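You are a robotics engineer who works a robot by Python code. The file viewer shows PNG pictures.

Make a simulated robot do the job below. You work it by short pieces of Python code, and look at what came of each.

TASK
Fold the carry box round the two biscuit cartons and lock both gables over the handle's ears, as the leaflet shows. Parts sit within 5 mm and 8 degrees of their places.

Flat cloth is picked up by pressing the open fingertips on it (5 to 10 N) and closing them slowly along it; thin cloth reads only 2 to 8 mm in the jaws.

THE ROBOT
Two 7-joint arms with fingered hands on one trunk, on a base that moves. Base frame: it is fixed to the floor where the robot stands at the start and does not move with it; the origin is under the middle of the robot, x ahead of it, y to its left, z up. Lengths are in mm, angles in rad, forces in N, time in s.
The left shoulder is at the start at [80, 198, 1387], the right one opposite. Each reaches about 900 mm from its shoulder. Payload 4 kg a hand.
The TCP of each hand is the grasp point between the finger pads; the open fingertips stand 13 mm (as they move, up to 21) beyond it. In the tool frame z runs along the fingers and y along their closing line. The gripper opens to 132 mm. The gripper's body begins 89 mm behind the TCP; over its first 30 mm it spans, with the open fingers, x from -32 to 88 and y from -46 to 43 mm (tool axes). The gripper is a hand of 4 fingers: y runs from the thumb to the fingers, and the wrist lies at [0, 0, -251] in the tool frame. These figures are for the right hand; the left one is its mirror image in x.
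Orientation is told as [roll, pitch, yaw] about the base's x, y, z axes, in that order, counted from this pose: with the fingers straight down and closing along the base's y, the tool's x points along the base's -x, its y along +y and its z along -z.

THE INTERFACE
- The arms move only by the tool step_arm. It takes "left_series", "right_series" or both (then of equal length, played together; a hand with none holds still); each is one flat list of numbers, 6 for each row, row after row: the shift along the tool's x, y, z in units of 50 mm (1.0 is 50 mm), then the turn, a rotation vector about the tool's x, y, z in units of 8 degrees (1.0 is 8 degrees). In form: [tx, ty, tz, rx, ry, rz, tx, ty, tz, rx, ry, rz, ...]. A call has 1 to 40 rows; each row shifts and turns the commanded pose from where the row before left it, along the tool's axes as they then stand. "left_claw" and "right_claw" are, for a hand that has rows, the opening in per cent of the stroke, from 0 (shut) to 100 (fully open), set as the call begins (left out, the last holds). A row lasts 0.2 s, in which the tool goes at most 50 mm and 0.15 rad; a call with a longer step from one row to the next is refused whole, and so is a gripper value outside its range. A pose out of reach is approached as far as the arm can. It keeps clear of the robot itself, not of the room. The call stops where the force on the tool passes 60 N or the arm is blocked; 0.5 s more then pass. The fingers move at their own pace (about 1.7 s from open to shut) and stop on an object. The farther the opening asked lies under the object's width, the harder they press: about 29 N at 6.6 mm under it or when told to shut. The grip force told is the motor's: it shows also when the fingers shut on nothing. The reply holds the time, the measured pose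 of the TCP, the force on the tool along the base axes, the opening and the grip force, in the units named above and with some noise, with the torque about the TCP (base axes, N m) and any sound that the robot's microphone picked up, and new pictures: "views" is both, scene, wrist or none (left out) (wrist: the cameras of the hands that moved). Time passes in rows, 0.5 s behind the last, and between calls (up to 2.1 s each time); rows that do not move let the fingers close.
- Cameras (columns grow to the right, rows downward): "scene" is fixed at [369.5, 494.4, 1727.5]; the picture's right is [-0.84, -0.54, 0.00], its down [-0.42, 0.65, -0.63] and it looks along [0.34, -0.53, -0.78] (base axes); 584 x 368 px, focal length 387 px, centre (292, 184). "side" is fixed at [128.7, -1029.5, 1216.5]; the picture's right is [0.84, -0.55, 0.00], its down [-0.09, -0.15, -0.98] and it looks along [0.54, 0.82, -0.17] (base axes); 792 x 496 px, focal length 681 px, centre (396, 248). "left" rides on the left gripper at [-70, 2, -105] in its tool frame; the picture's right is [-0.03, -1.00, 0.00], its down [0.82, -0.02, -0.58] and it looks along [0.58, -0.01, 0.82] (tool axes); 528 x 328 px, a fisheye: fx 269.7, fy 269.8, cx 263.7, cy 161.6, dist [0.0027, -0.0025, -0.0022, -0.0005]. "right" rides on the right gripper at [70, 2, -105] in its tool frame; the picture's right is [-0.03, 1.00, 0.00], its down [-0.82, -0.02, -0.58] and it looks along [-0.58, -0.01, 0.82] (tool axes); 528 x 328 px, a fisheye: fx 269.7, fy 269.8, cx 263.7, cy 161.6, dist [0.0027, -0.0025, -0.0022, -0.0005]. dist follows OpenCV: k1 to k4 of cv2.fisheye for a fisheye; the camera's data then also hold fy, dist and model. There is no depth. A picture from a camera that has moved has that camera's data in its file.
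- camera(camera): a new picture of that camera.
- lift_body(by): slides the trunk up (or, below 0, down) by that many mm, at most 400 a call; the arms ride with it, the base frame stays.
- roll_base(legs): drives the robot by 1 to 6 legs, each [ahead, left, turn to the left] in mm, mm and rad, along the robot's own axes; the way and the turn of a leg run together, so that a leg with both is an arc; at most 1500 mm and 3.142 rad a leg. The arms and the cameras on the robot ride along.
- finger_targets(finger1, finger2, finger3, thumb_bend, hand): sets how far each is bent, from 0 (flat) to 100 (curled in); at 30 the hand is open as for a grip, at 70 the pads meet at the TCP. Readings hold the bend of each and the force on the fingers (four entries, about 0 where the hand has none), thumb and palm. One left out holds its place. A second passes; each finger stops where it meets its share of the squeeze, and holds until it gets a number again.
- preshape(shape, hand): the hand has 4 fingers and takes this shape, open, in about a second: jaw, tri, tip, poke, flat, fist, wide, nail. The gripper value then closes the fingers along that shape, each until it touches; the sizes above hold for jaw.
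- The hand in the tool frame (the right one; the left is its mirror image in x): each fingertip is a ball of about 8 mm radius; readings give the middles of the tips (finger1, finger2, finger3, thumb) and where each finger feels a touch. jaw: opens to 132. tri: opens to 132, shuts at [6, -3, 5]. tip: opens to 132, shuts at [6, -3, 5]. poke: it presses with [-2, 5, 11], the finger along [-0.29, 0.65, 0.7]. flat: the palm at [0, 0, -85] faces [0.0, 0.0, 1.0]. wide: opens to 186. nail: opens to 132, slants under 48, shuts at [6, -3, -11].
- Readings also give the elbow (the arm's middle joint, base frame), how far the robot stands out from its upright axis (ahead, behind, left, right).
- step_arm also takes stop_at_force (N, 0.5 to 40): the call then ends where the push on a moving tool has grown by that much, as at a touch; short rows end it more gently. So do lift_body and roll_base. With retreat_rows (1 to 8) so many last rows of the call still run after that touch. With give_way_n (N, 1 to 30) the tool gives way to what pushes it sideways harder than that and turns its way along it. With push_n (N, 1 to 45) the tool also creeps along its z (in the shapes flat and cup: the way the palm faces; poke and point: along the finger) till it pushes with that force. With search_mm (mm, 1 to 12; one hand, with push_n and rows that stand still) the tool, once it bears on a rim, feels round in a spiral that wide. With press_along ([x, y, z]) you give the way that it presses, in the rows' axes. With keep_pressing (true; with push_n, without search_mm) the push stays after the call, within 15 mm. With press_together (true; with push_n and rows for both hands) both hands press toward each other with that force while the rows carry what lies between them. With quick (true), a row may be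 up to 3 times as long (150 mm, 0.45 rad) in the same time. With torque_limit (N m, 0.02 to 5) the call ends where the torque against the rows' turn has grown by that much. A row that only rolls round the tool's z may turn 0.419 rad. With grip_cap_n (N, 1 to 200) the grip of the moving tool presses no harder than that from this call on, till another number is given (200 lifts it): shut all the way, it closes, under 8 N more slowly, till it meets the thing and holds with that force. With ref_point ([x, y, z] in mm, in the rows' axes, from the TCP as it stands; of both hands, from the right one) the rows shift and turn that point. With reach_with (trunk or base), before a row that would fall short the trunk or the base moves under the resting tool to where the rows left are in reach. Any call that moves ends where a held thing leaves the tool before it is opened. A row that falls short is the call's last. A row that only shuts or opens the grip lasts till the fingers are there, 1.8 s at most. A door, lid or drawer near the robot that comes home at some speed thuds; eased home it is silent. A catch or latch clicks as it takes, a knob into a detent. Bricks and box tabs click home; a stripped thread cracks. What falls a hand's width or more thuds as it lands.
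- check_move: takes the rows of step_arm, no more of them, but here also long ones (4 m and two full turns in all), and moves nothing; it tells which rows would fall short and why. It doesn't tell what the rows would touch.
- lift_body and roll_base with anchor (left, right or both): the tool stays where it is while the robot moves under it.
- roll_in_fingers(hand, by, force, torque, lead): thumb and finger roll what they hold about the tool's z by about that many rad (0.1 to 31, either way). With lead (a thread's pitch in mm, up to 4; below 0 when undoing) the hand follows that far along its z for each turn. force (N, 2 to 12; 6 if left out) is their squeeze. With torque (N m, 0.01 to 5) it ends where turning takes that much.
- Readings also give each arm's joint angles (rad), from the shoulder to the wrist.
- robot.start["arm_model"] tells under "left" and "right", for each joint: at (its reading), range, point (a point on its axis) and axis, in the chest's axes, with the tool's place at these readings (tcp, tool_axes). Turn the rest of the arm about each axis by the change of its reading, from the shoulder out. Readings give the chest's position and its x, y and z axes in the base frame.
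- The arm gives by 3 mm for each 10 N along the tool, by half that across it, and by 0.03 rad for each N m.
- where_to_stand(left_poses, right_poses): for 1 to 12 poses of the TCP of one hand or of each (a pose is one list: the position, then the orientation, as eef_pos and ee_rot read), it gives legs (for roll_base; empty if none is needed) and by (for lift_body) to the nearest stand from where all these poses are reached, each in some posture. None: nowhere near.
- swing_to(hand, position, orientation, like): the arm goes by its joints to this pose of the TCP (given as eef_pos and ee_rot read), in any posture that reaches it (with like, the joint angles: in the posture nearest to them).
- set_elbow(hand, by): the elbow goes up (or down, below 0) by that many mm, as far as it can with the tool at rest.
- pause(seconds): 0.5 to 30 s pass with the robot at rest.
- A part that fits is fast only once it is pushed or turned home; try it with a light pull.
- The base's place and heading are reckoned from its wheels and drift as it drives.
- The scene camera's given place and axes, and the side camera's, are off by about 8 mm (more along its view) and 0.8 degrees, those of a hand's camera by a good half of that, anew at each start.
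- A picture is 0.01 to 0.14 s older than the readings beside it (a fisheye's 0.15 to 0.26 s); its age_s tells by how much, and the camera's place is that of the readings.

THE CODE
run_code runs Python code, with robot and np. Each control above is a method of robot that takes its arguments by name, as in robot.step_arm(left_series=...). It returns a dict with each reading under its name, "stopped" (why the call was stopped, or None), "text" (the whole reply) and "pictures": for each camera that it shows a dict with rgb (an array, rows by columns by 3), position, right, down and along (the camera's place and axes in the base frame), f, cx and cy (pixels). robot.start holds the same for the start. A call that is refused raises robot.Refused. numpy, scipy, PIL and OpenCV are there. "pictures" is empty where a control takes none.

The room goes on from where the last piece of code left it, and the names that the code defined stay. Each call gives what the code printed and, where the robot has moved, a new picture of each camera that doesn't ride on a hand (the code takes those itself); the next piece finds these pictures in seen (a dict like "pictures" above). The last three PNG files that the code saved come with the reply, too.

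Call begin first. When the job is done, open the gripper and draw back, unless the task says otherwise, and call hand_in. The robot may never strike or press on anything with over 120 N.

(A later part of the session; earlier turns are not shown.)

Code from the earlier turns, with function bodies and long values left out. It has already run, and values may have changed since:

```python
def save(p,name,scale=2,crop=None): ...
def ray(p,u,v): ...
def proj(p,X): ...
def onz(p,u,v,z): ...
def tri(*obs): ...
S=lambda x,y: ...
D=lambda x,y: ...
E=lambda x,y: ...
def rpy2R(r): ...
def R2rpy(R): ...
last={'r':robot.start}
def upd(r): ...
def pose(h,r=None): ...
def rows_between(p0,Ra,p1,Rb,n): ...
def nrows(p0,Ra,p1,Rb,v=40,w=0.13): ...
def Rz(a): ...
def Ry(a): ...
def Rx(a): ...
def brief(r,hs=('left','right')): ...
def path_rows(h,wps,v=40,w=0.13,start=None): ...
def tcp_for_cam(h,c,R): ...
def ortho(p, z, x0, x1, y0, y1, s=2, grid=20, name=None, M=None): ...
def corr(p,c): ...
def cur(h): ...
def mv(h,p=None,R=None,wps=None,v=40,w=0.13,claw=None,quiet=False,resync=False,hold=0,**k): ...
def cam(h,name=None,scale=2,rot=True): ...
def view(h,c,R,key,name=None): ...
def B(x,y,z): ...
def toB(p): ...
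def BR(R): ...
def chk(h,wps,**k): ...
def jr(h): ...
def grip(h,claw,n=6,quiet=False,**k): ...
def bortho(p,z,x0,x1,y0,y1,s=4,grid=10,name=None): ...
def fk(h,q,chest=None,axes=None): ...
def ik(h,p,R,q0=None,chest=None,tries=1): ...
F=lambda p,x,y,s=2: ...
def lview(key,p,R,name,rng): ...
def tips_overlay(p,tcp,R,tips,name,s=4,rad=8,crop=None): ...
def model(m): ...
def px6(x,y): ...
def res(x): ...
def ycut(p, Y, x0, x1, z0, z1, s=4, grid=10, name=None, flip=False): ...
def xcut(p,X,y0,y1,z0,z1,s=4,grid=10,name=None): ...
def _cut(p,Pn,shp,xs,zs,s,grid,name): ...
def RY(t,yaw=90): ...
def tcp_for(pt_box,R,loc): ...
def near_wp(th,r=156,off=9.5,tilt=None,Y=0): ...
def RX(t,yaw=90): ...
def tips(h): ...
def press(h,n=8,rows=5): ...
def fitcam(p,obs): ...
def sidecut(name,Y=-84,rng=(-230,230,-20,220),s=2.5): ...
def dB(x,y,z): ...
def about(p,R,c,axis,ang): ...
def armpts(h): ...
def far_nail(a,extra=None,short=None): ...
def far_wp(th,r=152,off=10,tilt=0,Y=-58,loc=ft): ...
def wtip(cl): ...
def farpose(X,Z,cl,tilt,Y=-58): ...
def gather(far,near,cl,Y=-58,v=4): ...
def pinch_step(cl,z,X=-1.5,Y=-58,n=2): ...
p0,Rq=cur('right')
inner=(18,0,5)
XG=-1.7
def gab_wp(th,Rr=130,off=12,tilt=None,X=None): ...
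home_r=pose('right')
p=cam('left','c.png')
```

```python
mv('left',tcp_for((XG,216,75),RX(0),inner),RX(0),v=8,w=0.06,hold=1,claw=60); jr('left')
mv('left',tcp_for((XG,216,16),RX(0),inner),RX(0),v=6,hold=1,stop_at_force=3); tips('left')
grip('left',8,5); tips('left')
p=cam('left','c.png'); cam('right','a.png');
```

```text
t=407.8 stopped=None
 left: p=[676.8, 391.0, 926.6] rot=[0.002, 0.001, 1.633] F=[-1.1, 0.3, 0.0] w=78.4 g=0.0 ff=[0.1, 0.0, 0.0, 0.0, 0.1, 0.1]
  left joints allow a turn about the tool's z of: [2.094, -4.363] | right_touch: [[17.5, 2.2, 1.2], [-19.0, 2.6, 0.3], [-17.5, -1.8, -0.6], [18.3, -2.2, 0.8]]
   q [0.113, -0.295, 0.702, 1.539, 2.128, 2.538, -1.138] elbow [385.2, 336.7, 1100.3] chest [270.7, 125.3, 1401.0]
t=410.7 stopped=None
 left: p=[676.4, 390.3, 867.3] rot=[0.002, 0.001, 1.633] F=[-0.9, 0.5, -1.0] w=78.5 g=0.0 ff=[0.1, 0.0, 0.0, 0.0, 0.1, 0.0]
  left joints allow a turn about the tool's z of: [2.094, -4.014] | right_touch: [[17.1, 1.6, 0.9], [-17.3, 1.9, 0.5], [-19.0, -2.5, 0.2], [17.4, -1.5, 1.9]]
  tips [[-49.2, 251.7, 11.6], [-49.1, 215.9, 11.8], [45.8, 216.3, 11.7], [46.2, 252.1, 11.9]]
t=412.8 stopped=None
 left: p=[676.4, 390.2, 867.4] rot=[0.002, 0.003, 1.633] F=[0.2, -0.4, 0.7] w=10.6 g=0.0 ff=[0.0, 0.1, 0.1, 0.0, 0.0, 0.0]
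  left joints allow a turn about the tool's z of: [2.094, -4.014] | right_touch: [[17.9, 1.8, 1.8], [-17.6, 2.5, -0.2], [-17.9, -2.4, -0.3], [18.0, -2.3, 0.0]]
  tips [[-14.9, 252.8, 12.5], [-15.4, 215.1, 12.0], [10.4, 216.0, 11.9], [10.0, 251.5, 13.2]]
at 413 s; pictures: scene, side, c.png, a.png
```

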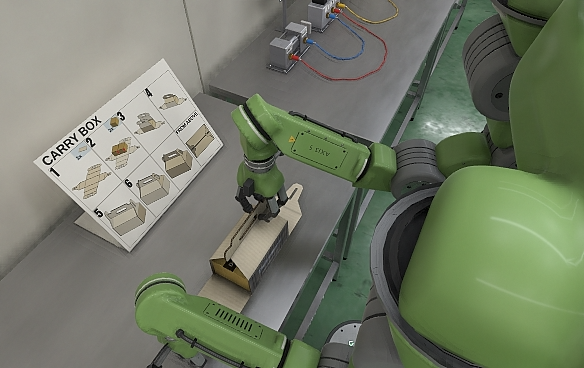

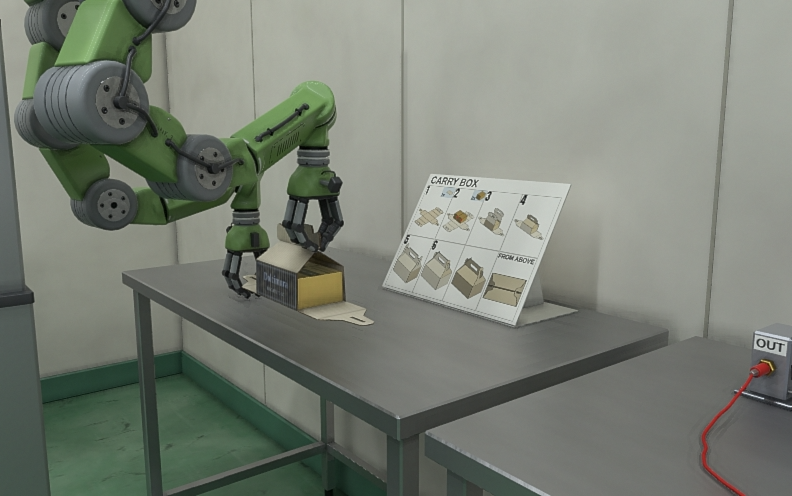

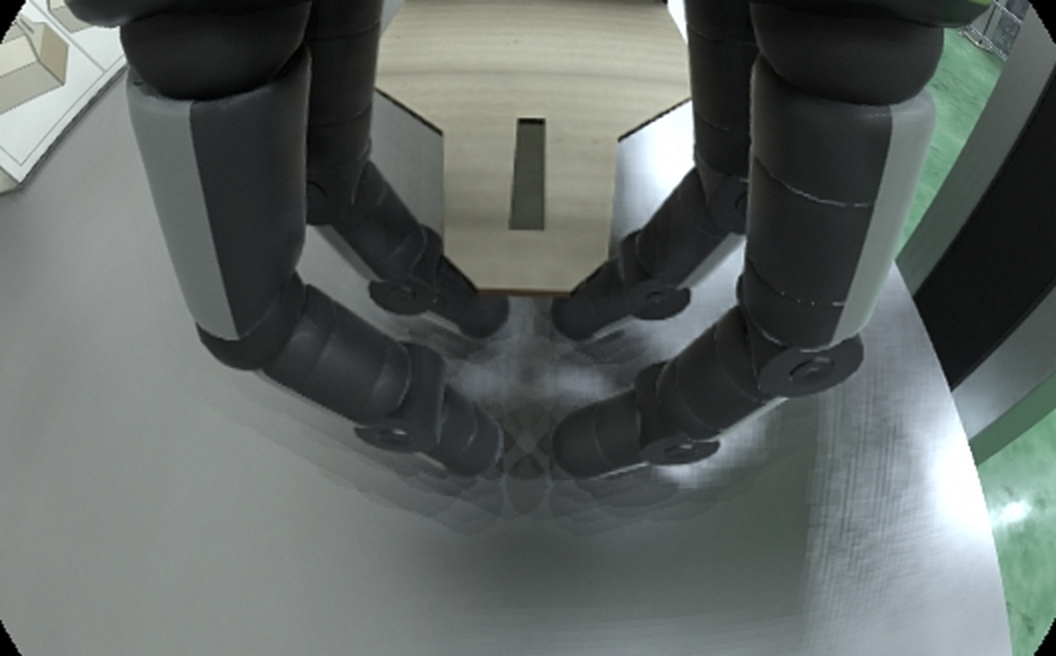

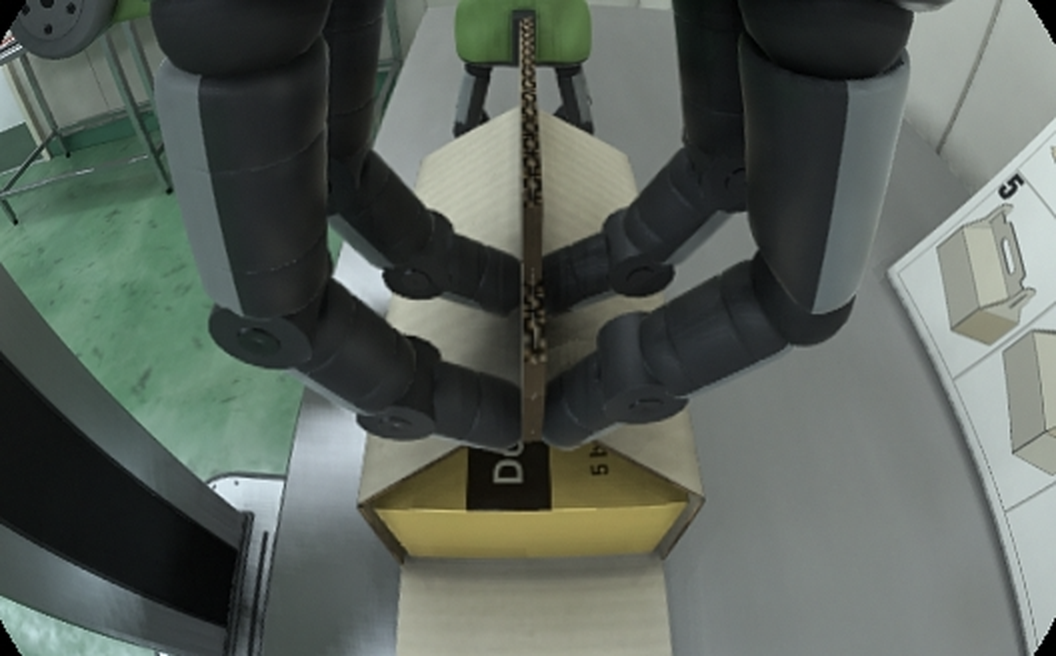

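```python
mv('right',home_r[0]+[0,0,6],home_r[1],v=5,quiet=True)
mv('right',home_r[0]+[0,0,-3],home_r[1],v=1.5,stop_at_force=2.5); tips('right')
mv('left',wps=[gab_wp(a,off=14) for a in range(15,51,5)],v=6,w=0.05,hold=2); tips('left'); jr('left')
brief(last['r'],('right',))
p=cam('left','c.png'); cam('right','a.png'); sidecut('b.png',rng=(-200,100,-20,220),s=3.5)
```

```text
t=416.6 stopped=stopped in row 6 (right hand): the force on the tool changed by as much as was asked; the commanded pose now lies on the row's line, as far along as the tool got
 right: p=[694.3, 98.7, 962.9] rot=[-0.002, -0.052, 1.633] F=[0.8, 0.6, -1.2] w=18.1 g=20.1 ff=[8.6, 9.2, 9.6, 0.0, 7.7, 0.0]
  right joints allow a turn about the tool's z of: [3.84, -2.618] | stopped in row 6 (right hand): the force on the tool changed by as much as was asked; the commanded pose now lies on the row's line, as far along as the tool got | right_touch: [[18.2, 2.8, 2.0], [-18.4, 1.8, 0.5], [-17.6, -2.3, 0.5], [18.0, -1.6, 0.5]]
  tips [[-9.6, -76.2, 111.6], [-8.4, -40.3, 113.8], [4.4, -40.3, 113.3], [5.1, -76.4, 111.6]]
t=420.2 stopped=None
 left: p=[677.4, 354.9, 940.7] rot=[0.0, 0.181, 1.633] F=[0.3, 0.6, -0.4] w=11.1 g=0.1 ff=[0.0, 0.2, 0.2, 0.0, 0.0, 0.0]
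  left joints allow a turn about the tool's z of: [2.094, -4.363] | right_touch: [[18.9, 1.6, 1.1], [-17.7, 1.7, 0.3], [-17.5, -1.3, -0.2], [18.7, -2.0, 1.3]]
  tips [[-16.0, 216.3, 82.4], [-17.2, 180.2, 88.9], [9.3, 180.1, 88.5], [8.9, 215.2, 83.4]]
   q [0.14, -0.304, 0.742, 1.546, 2.21, 2.676, -1.196] elbow [384.8, 339.2, 1094.7] chest [270.1, 124.7, 1394.5]
t=420.2 stopped=None
 right: p=[692.7, 98.9, 964.2] rot=[-0.002, -0.052, 1.633] F=[0.4, 0.2, -1.0] w=16.7 g=20.0 ff=[8.5, 8.9, 9.3, 0.0, 7.8, 0.0]
  left joints allow a turn about the tool's z of: [2.094, -4.363] | right_touch: [[18.9, 1.6, 1.1], [-17.7, 1.7, 0.3], [-17.5, -1.3, -0.2], [18.7, -2.0, 1.3]]
at 420 s; pictures: scene, side, c.png, a.png, b.png
```

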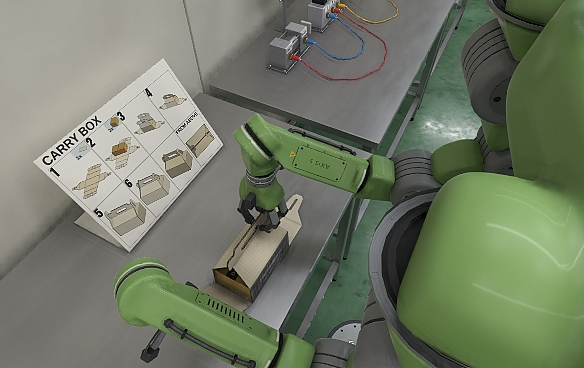

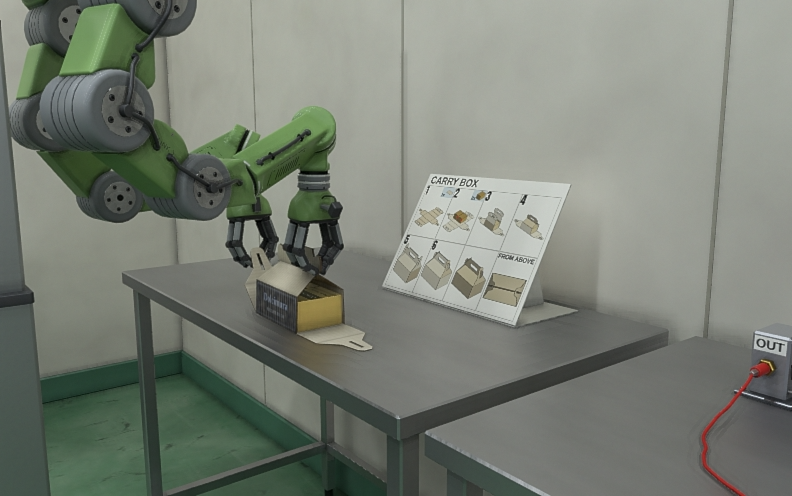

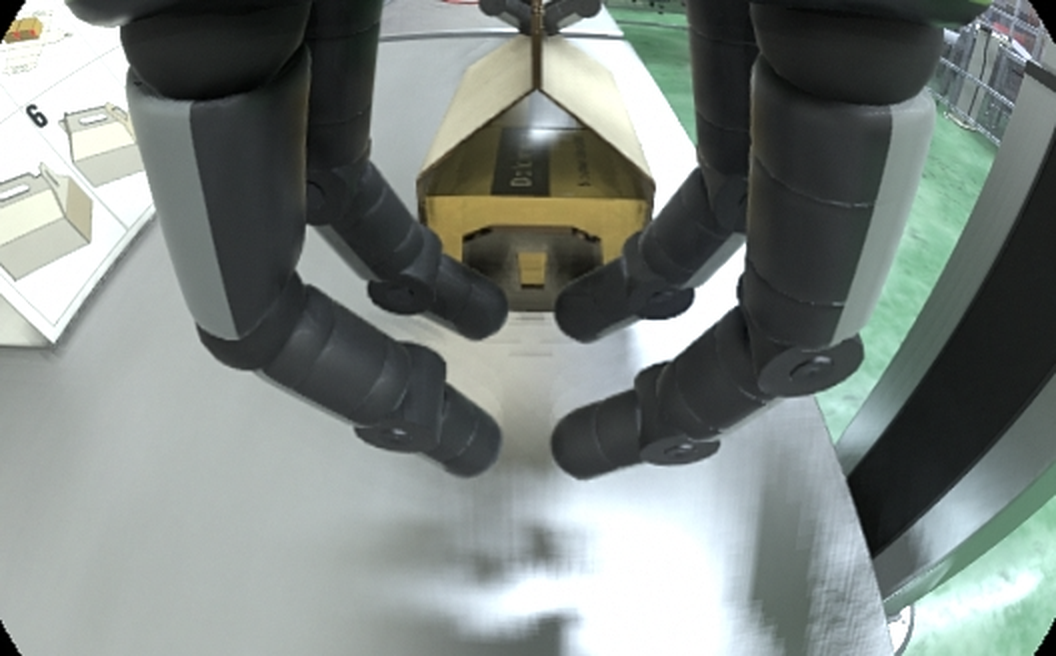

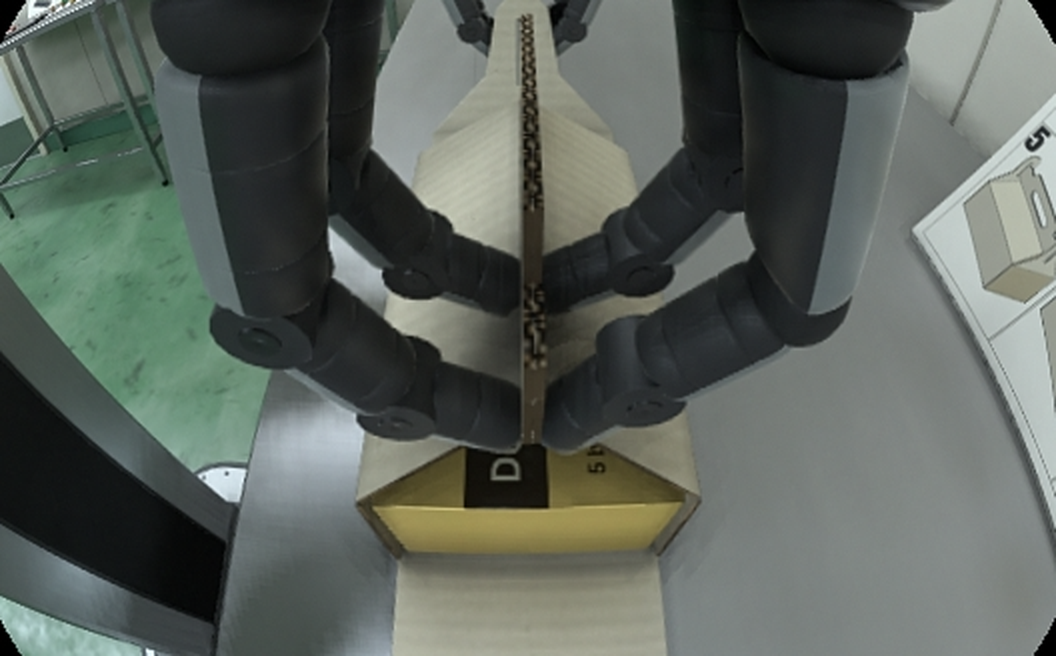

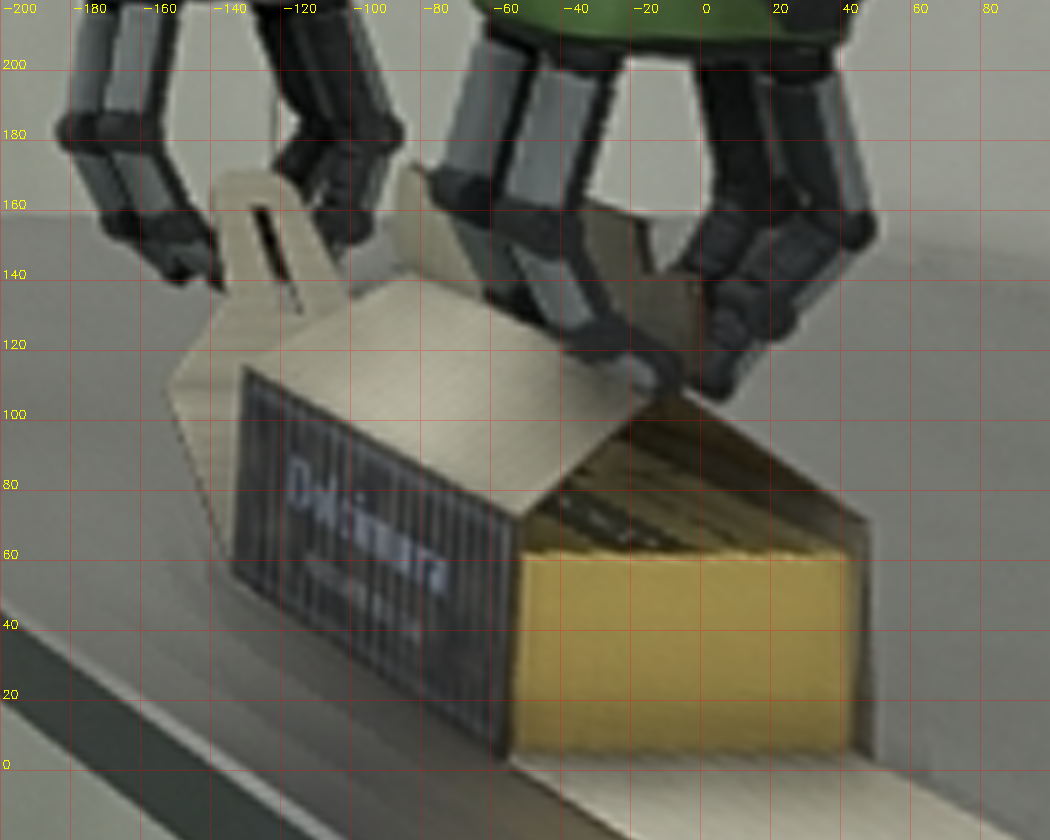

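```python
mv('left',wps=[gab_wp(a,off=o,Rr=129) for a,o in ((55,13),(60,12),(65,11),(70,10.5),(75,10),(80,10))],v=6,w=0.05,hold=2); tips('left'); jr('left')
brief(last['r'],('right',))
p=cam('left','c.png'); ycut(p,95,-50,50,70,170,9,10,'a.png'); sidecut('b.png',rng=(-200,100,-20,220),s=3.5)
```

```text
t=423.3 stopped=None
 left: p=[682.6, 292.8, 970.6] rot=[-0.001, 0.329, 1.632] F=[0.0, -0.2, -0.6] w=11.1 g=0.0 ff=[0.0, 0.1, 0.2, 0.0, 0.0, 0.1]
  left joints allow a turn about the tool's z of: [2.094, -4.189] | right_touch: [[18.1, 2.5, 1.4], [-17.4, 1.9, 0.6], [-18.9, -3.1, 0.6], [18.9, -1.8, 0.2]]
  tips [[-14.5, 152.6, 109.7], [-15.7, 117.8, 121.5], [10.8, 117.6, 121.1], [10.4, 151.7, 110.9]]
   q [0.066, -0.34, 0.824, 1.529, 2.365, 2.691, -1.063] elbow [390.9, 333.2, 1112.2] chest [270.6, 125.1, 1401.6]
t=423.3 stopped=None
 right: p=[692.9, 98.5, 963.8] rot=[-0.002, -0.052, 1.633] F=[-0.5, -0.1, -1.4] w=17.8 g=19.8 ff=[8.8, 8.5, 9.3, 0.0, 7.8, 0.0]
  left joints allow a turn about the tool's z of: [2.094, -4.189] | right_touch: [[18.1, 2.5, 1.4], [-17.4, 1.9, 0.6], [-18.9, -3.1, 0.6], [18.9, -1.8, 0.2]]
at 423 s; pictures: scene, side, c.png, a.png, b.png
```

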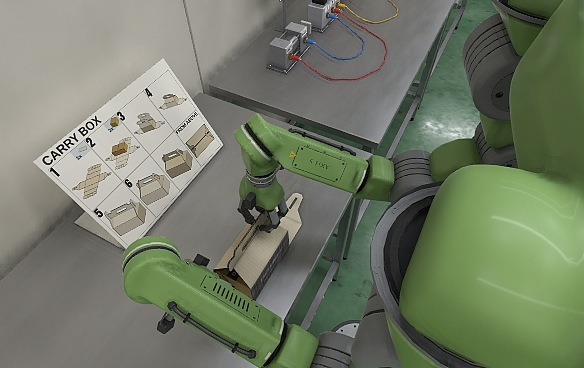

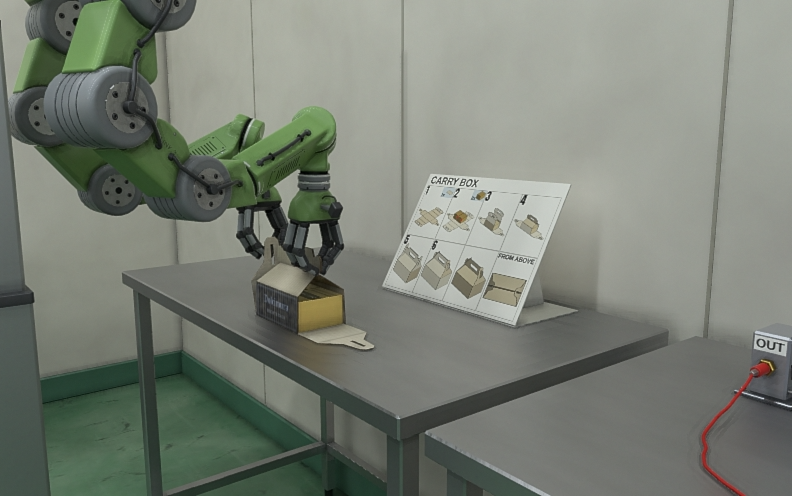

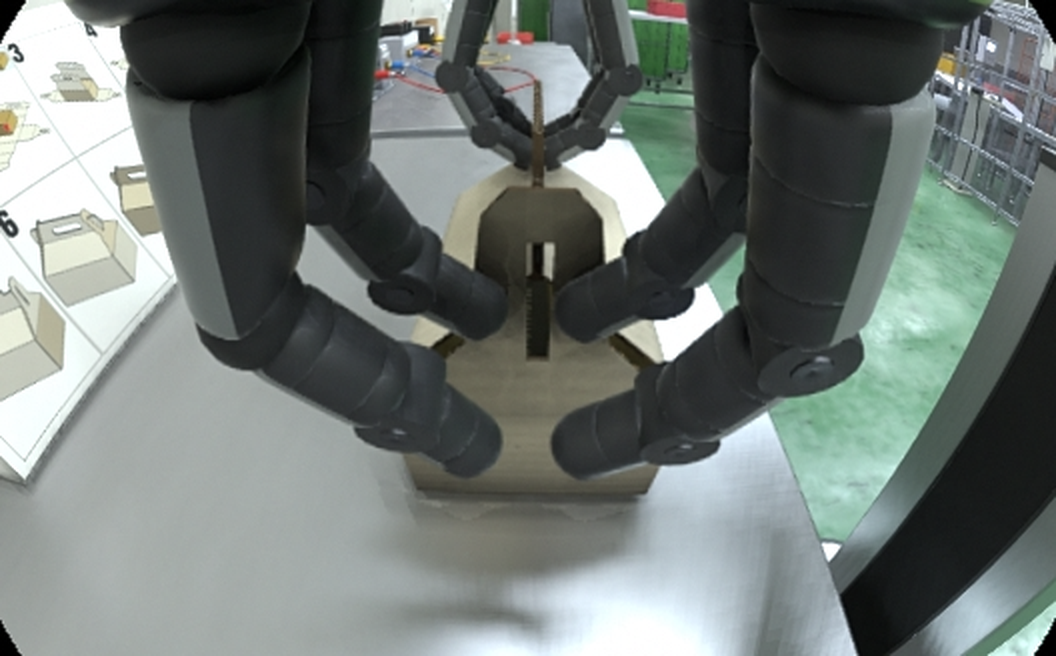

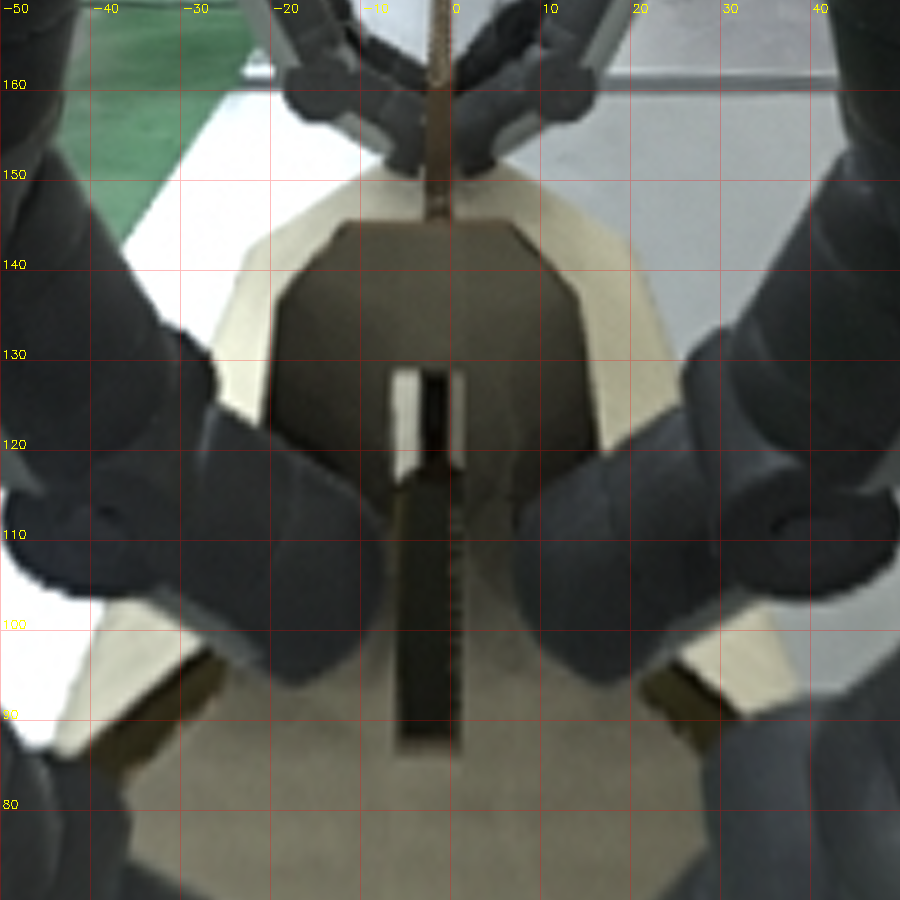

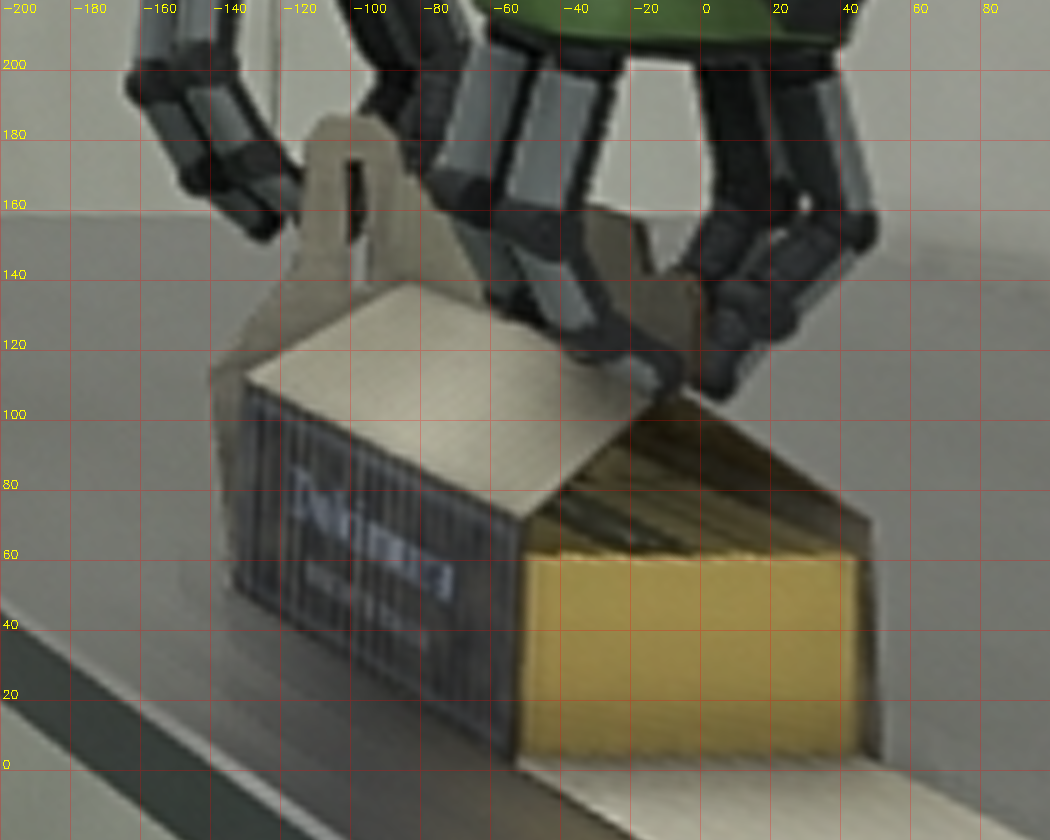

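```python
XG=-3.0
def fork(Y,Z,tl=22,X=None): return tcp_for((XG if X is None else X,Y,Z),RX(tl),inner),RX(tl)
mv('left',wps=[fork(108,124,20),fork(98,126),fork(90,126)],v=3,w=0.05,hold=2,stop_at_force=3); tips('left')
brief(last['r'],('right',))
p=cam('left','c.png'); cam('right','a.png'); sidecut('b.png',rng=(-200,100,-20,220),s=3.5)
```

```text
t=426.1 stopped=None
 left: p=[683.4, 265.3, 969.1] rot=[0.002, 0.382, 1.632] F=[-0.5, 1.5, 0.2] w=11.1 g=0.1 ff=[0.1, 0.0, 1.0, 0.0, 0.1, 0.0]
  left joints allow a turn about the tool's z of: [2.269, -4.014] | left_touch: [-, -, [22.7, -12.3, 13.4], -] | right_touch: [[17.9, 1.6, 1.2], [-17.6, 2.0, 1.0], [-18.0, -2.4, 0.8], [18.0, -2.2, -0.9]]
  tips [[-15.4, 124.5, 107.4], [-15.7, 89.2, 121.5], [9.9, 90.2, 120.5], [9.6, 123.6, 108.6]]
t=426.1 stopped=None
 right: p=[692.9, 98.4, 963.7] rot=[-0.002, -0.052, 1.633] F=[0.1, -1.4, -2.5] w=17.7 g=20.1 ff=[8.5, 8.6, 9.2, 0.0, 8.0, 0.0]
  left joints allow a turn about the tool's z of: [2.269, -4.014] | left_touch: [-, -, [22.7, -12.3, 13.4], -] | right_touch: [[17.9, 1.6, 1.2], [-17.6, 2.0, 1.0], [-18.0, -2.4, 0.8], [18.0, -2.2, -0.9]]
at 426 s; pictures: scene, side, c.png, a.png, b.png
```

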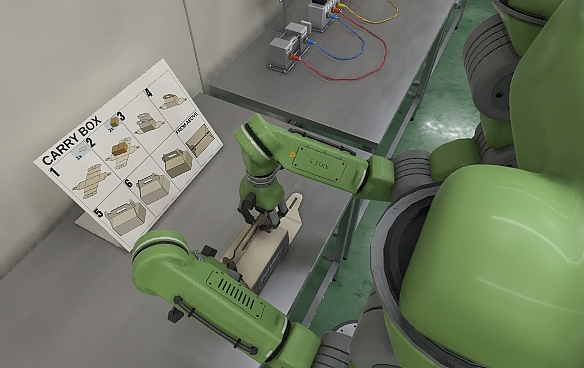

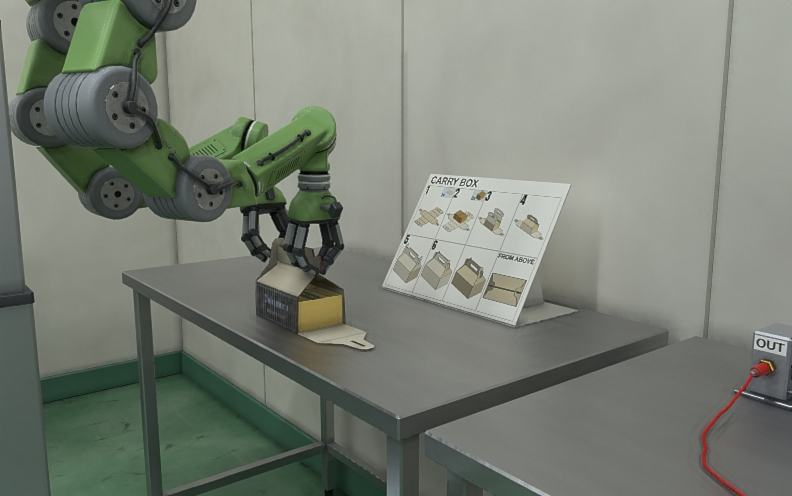

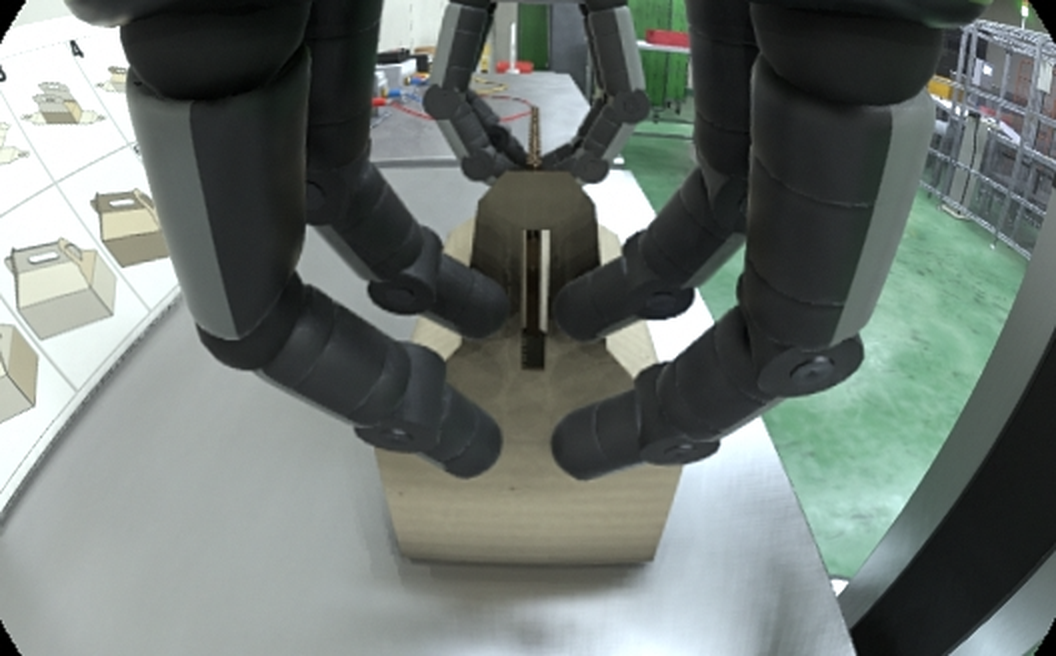

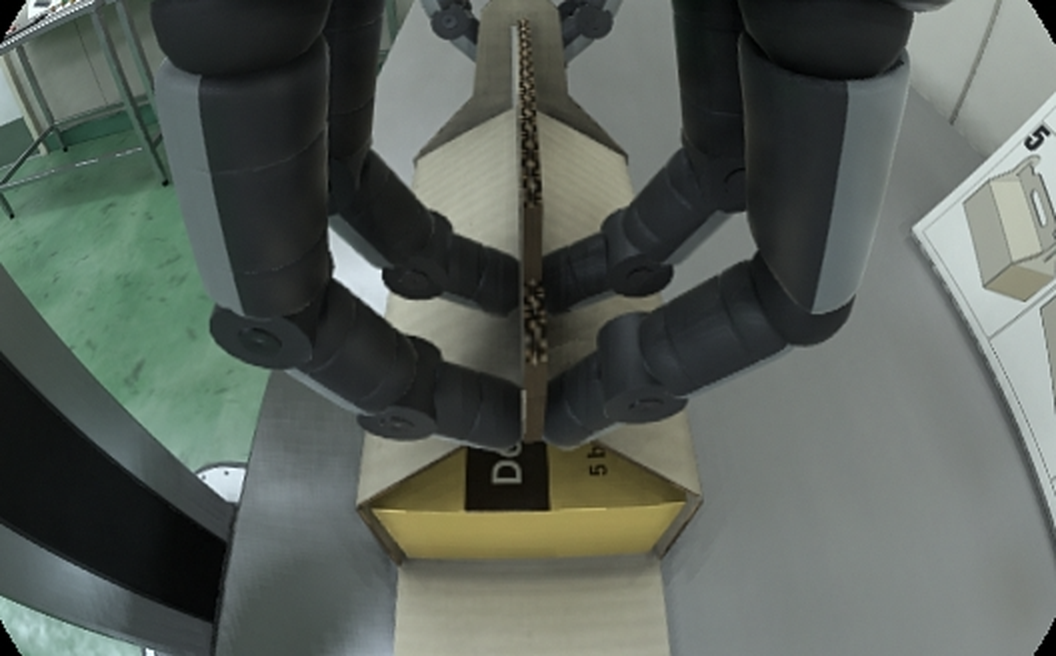

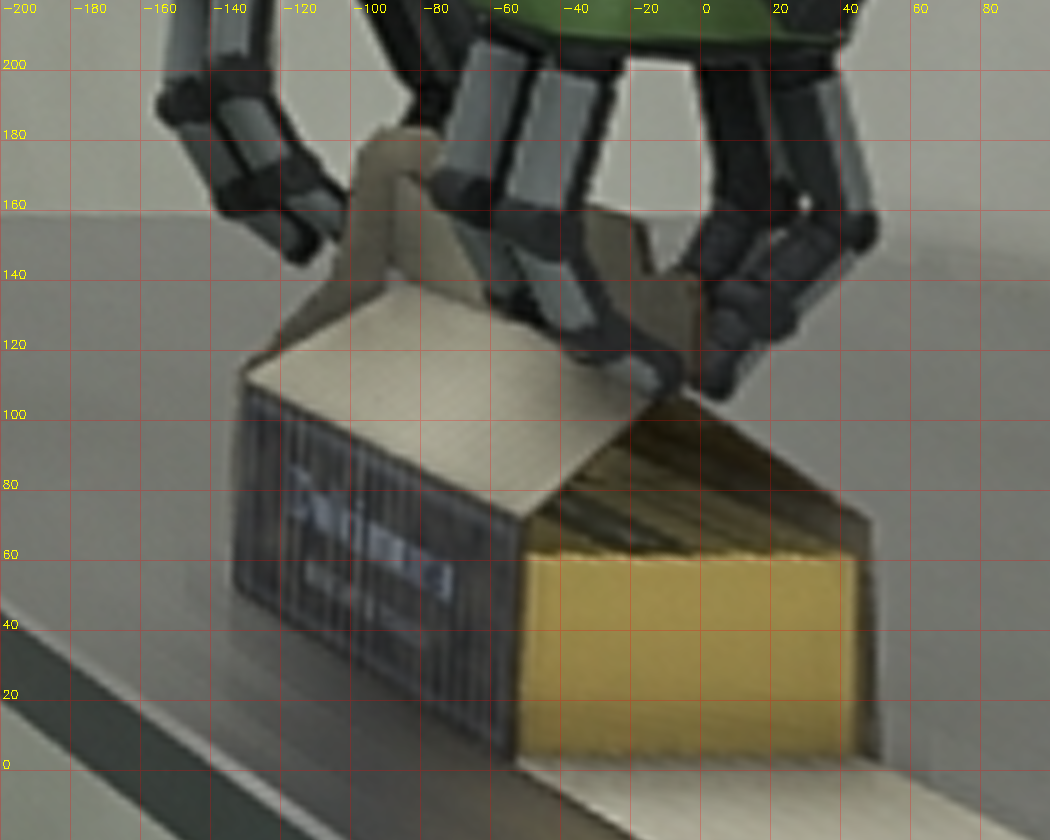

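```python
mv('left',wps=[fork(81,127)],v=1.5,hold=2,stop_at_force=5); tips('left')
brief(last['r'],('right',))
p=cam('left','c.png'); cam('right','a.png'); sidecut('b.png',rng=(-200,100,-20,220),s=3.5)
```

```text
t=427.6 stopped=stopped in row 5 (left hand): the force on the tool changed by as much as was asked; the commanded pose now lies on the row's line, as far along as the tool got
 left: p=[682.1, 264.2, 970.3] rot=[0.003, 0.382, 1.633] F=[-1.0, 1.2, 0.2] w=11.2 g=0.0 ff=[0.1, 0.0, 1.2, 0.0, 0.0, 0.0]
  left joints allow a turn about the tool's z of: [2.269, -4.014] | stopped in row 5 (left hand): the force on the tool changed by as much as was asked; the commanded pose now lies on the row's line, as far along as the tool got | left_touch: [-, -, [22.7, -11.5, 14.4], -] | right_touch: [[18.6, 2.0, 1.0], [-18.1, 1.5, 1.7], [-17.8, -1.9, 0.7], [18.2, -1.5, -0.4]]
  tips [[-16.7, 123.5, 108.6], [-17.1, 88.2, 122.7], [8.5, 89.2, 121.7], [8.2, 122.6, 109.8]]
t=427.6 stopped=stopped in row 5 (left hand): the force on the tool changed by as much as was asked; the commanded pose now lies on the row's line, as far along as the tool got
 right: p=[694.9, 97.8, 963.6] rot=[-0.002, -0.052, 1.633] F=[0.3, -2.1, -2.4] w=17.7 g=20.3 ff=[8.4, 9.0, 9.3, 0.1, 8.0, 0.0]
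  left joints allow a turn about the tool's z of: [2.269, -4.014] | stopped in row 5 (left hand): the force on the tool changed by as much as was asked; the commanded pose now lies on the row's line, as far along as the tool got | left_touch: [-, -, [22.7, -11.5, 14.4], -] | right_touch: [[18.6, 2.0, 1.0], [-18.1, 1.5, 1.7], [-17.8, -1.9, 0.7], [18.2, -1.5, -0.4]]
at 428 s; pictures: scene, side, c.png, a.png, b.png
```

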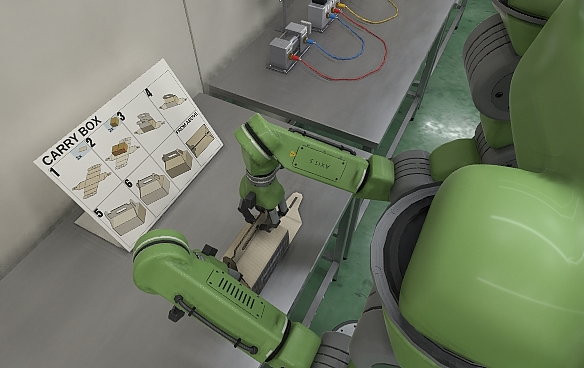

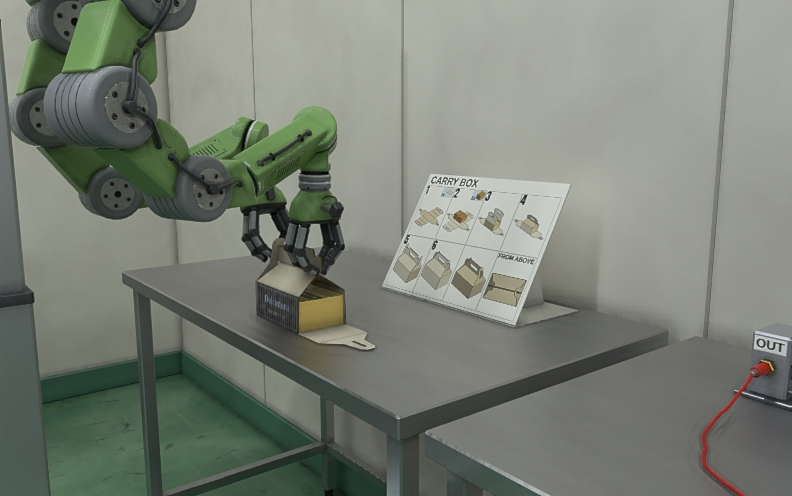

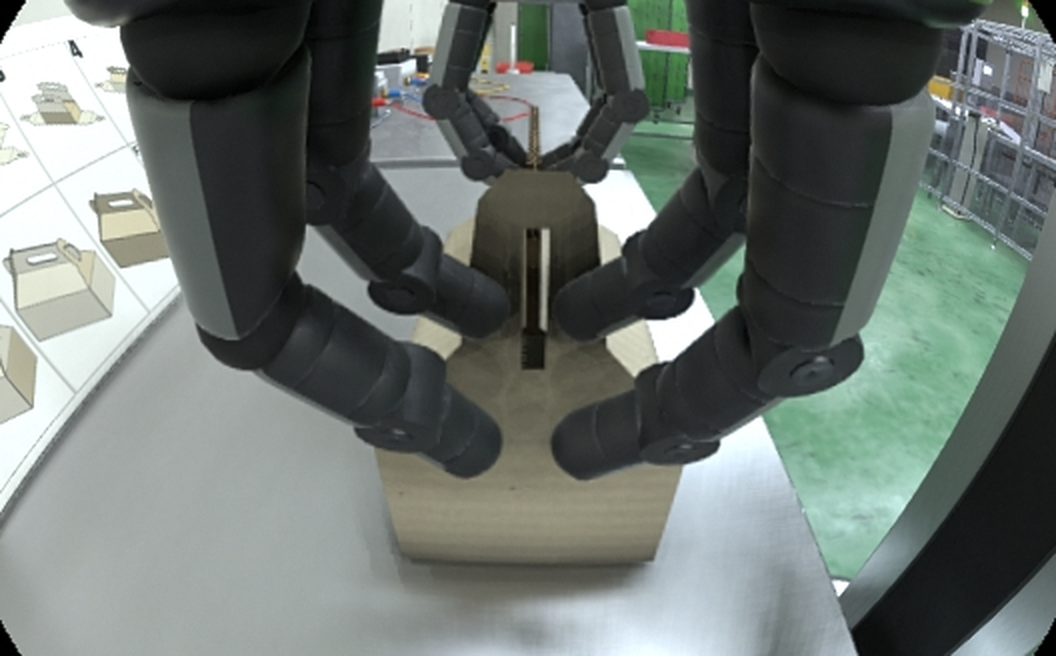

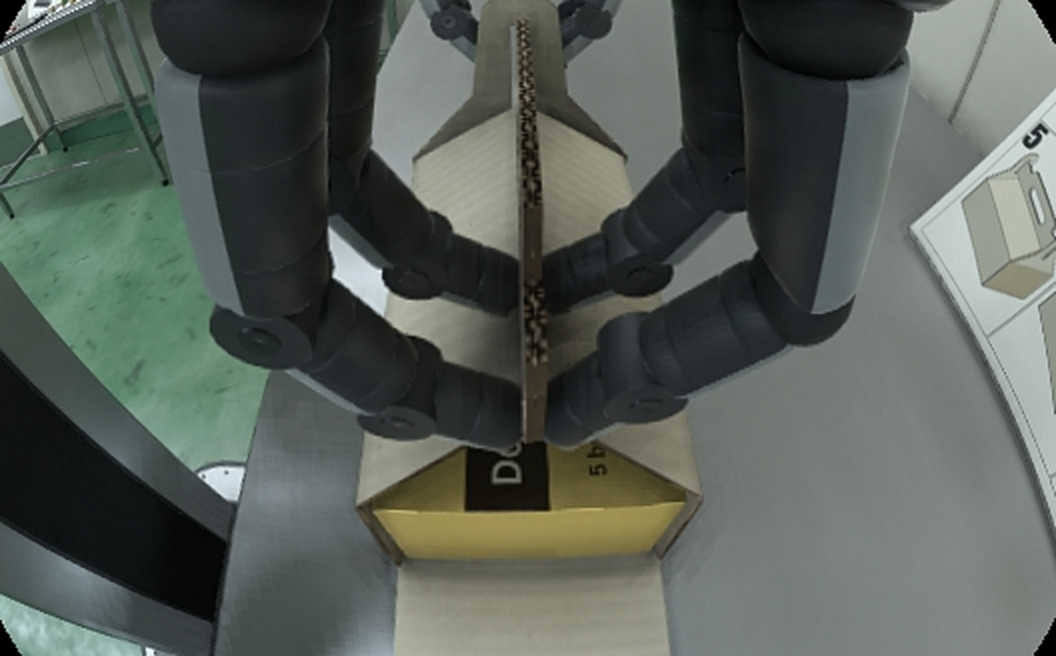

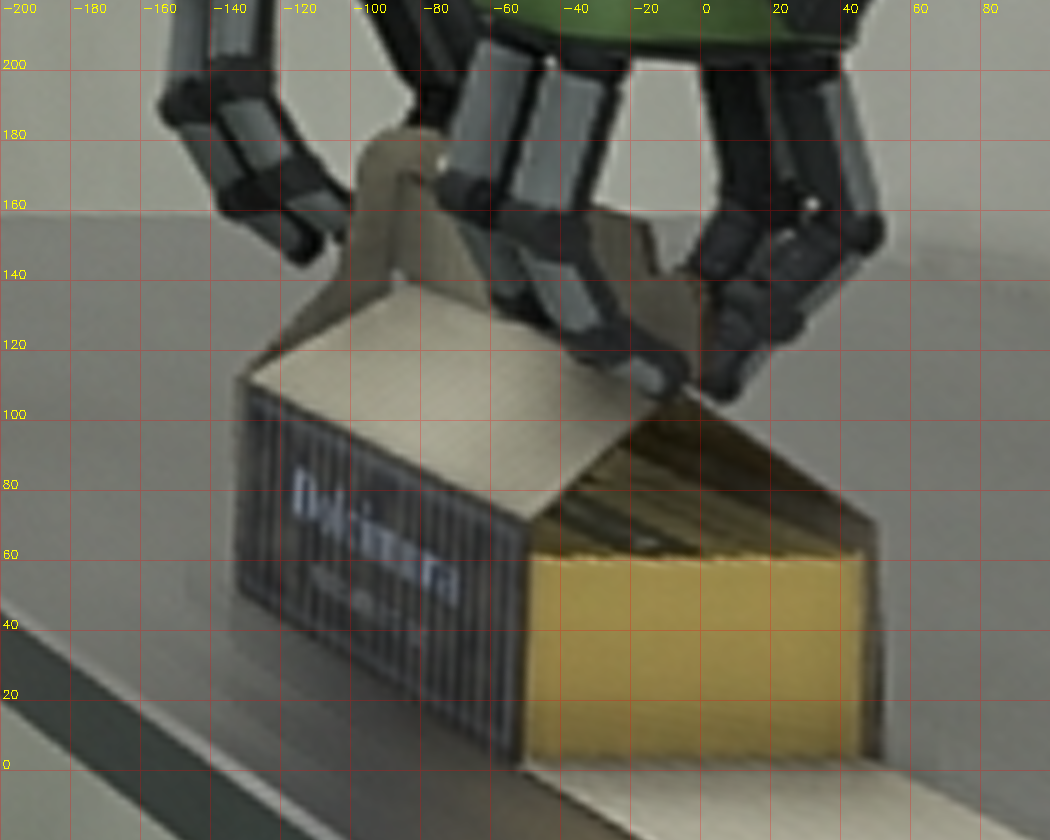

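```python
p0,Rq=pose('left'); mv('left',p0+dB(0.8,3,0),Rq,v=1.5,quiet=True)
p0,Rq=pose('right'); ridge_free=(p0,Rq)
for d in (-3,-5,-7):
    mv('right',p0+[0,0,d],Rq,v=1,hold=3,quiet=True); r=last['r']; print(d,toB(pose('right')[0]),r['right_wrist_force'],r['right_torque'],r['right_finger forces'],r['right_fingertips'][0])
p=cam('left','c.png'); cam('right','a.png'); sidecut('b.png',rng=(-200,100,-20,220),s=3.5)
```

```text
-3 [ -1.7 -60.3 114.1] [-1.3, -0.2, 5.6] [-0.11, 0.0, 0.03] [11.7, 9.6, 9.5, 0.0, 8.7, 0.1] [17.8, 7.5, -0.2]
-5 [ -1.1 -59.2 111.9] [-0.9, 0.2, 5.7] [-0.12, 0.05, 0.03] [11.9, 9.7, 9.6, 0.0, 8.6, 0.0] [17.8, 7.5, -0.2]
-7 [ -1.5 -59.1 110.8] [0.2, 0.1, 6.6] [-0.12, -0.01, 0.0] [13.3, 9.4, 9.9, 0.1, 8.6, 0.0] [17.8, 7.5, -0.2]
at 432 s; pictures: scene, side, c.png, a.png, b.png
```

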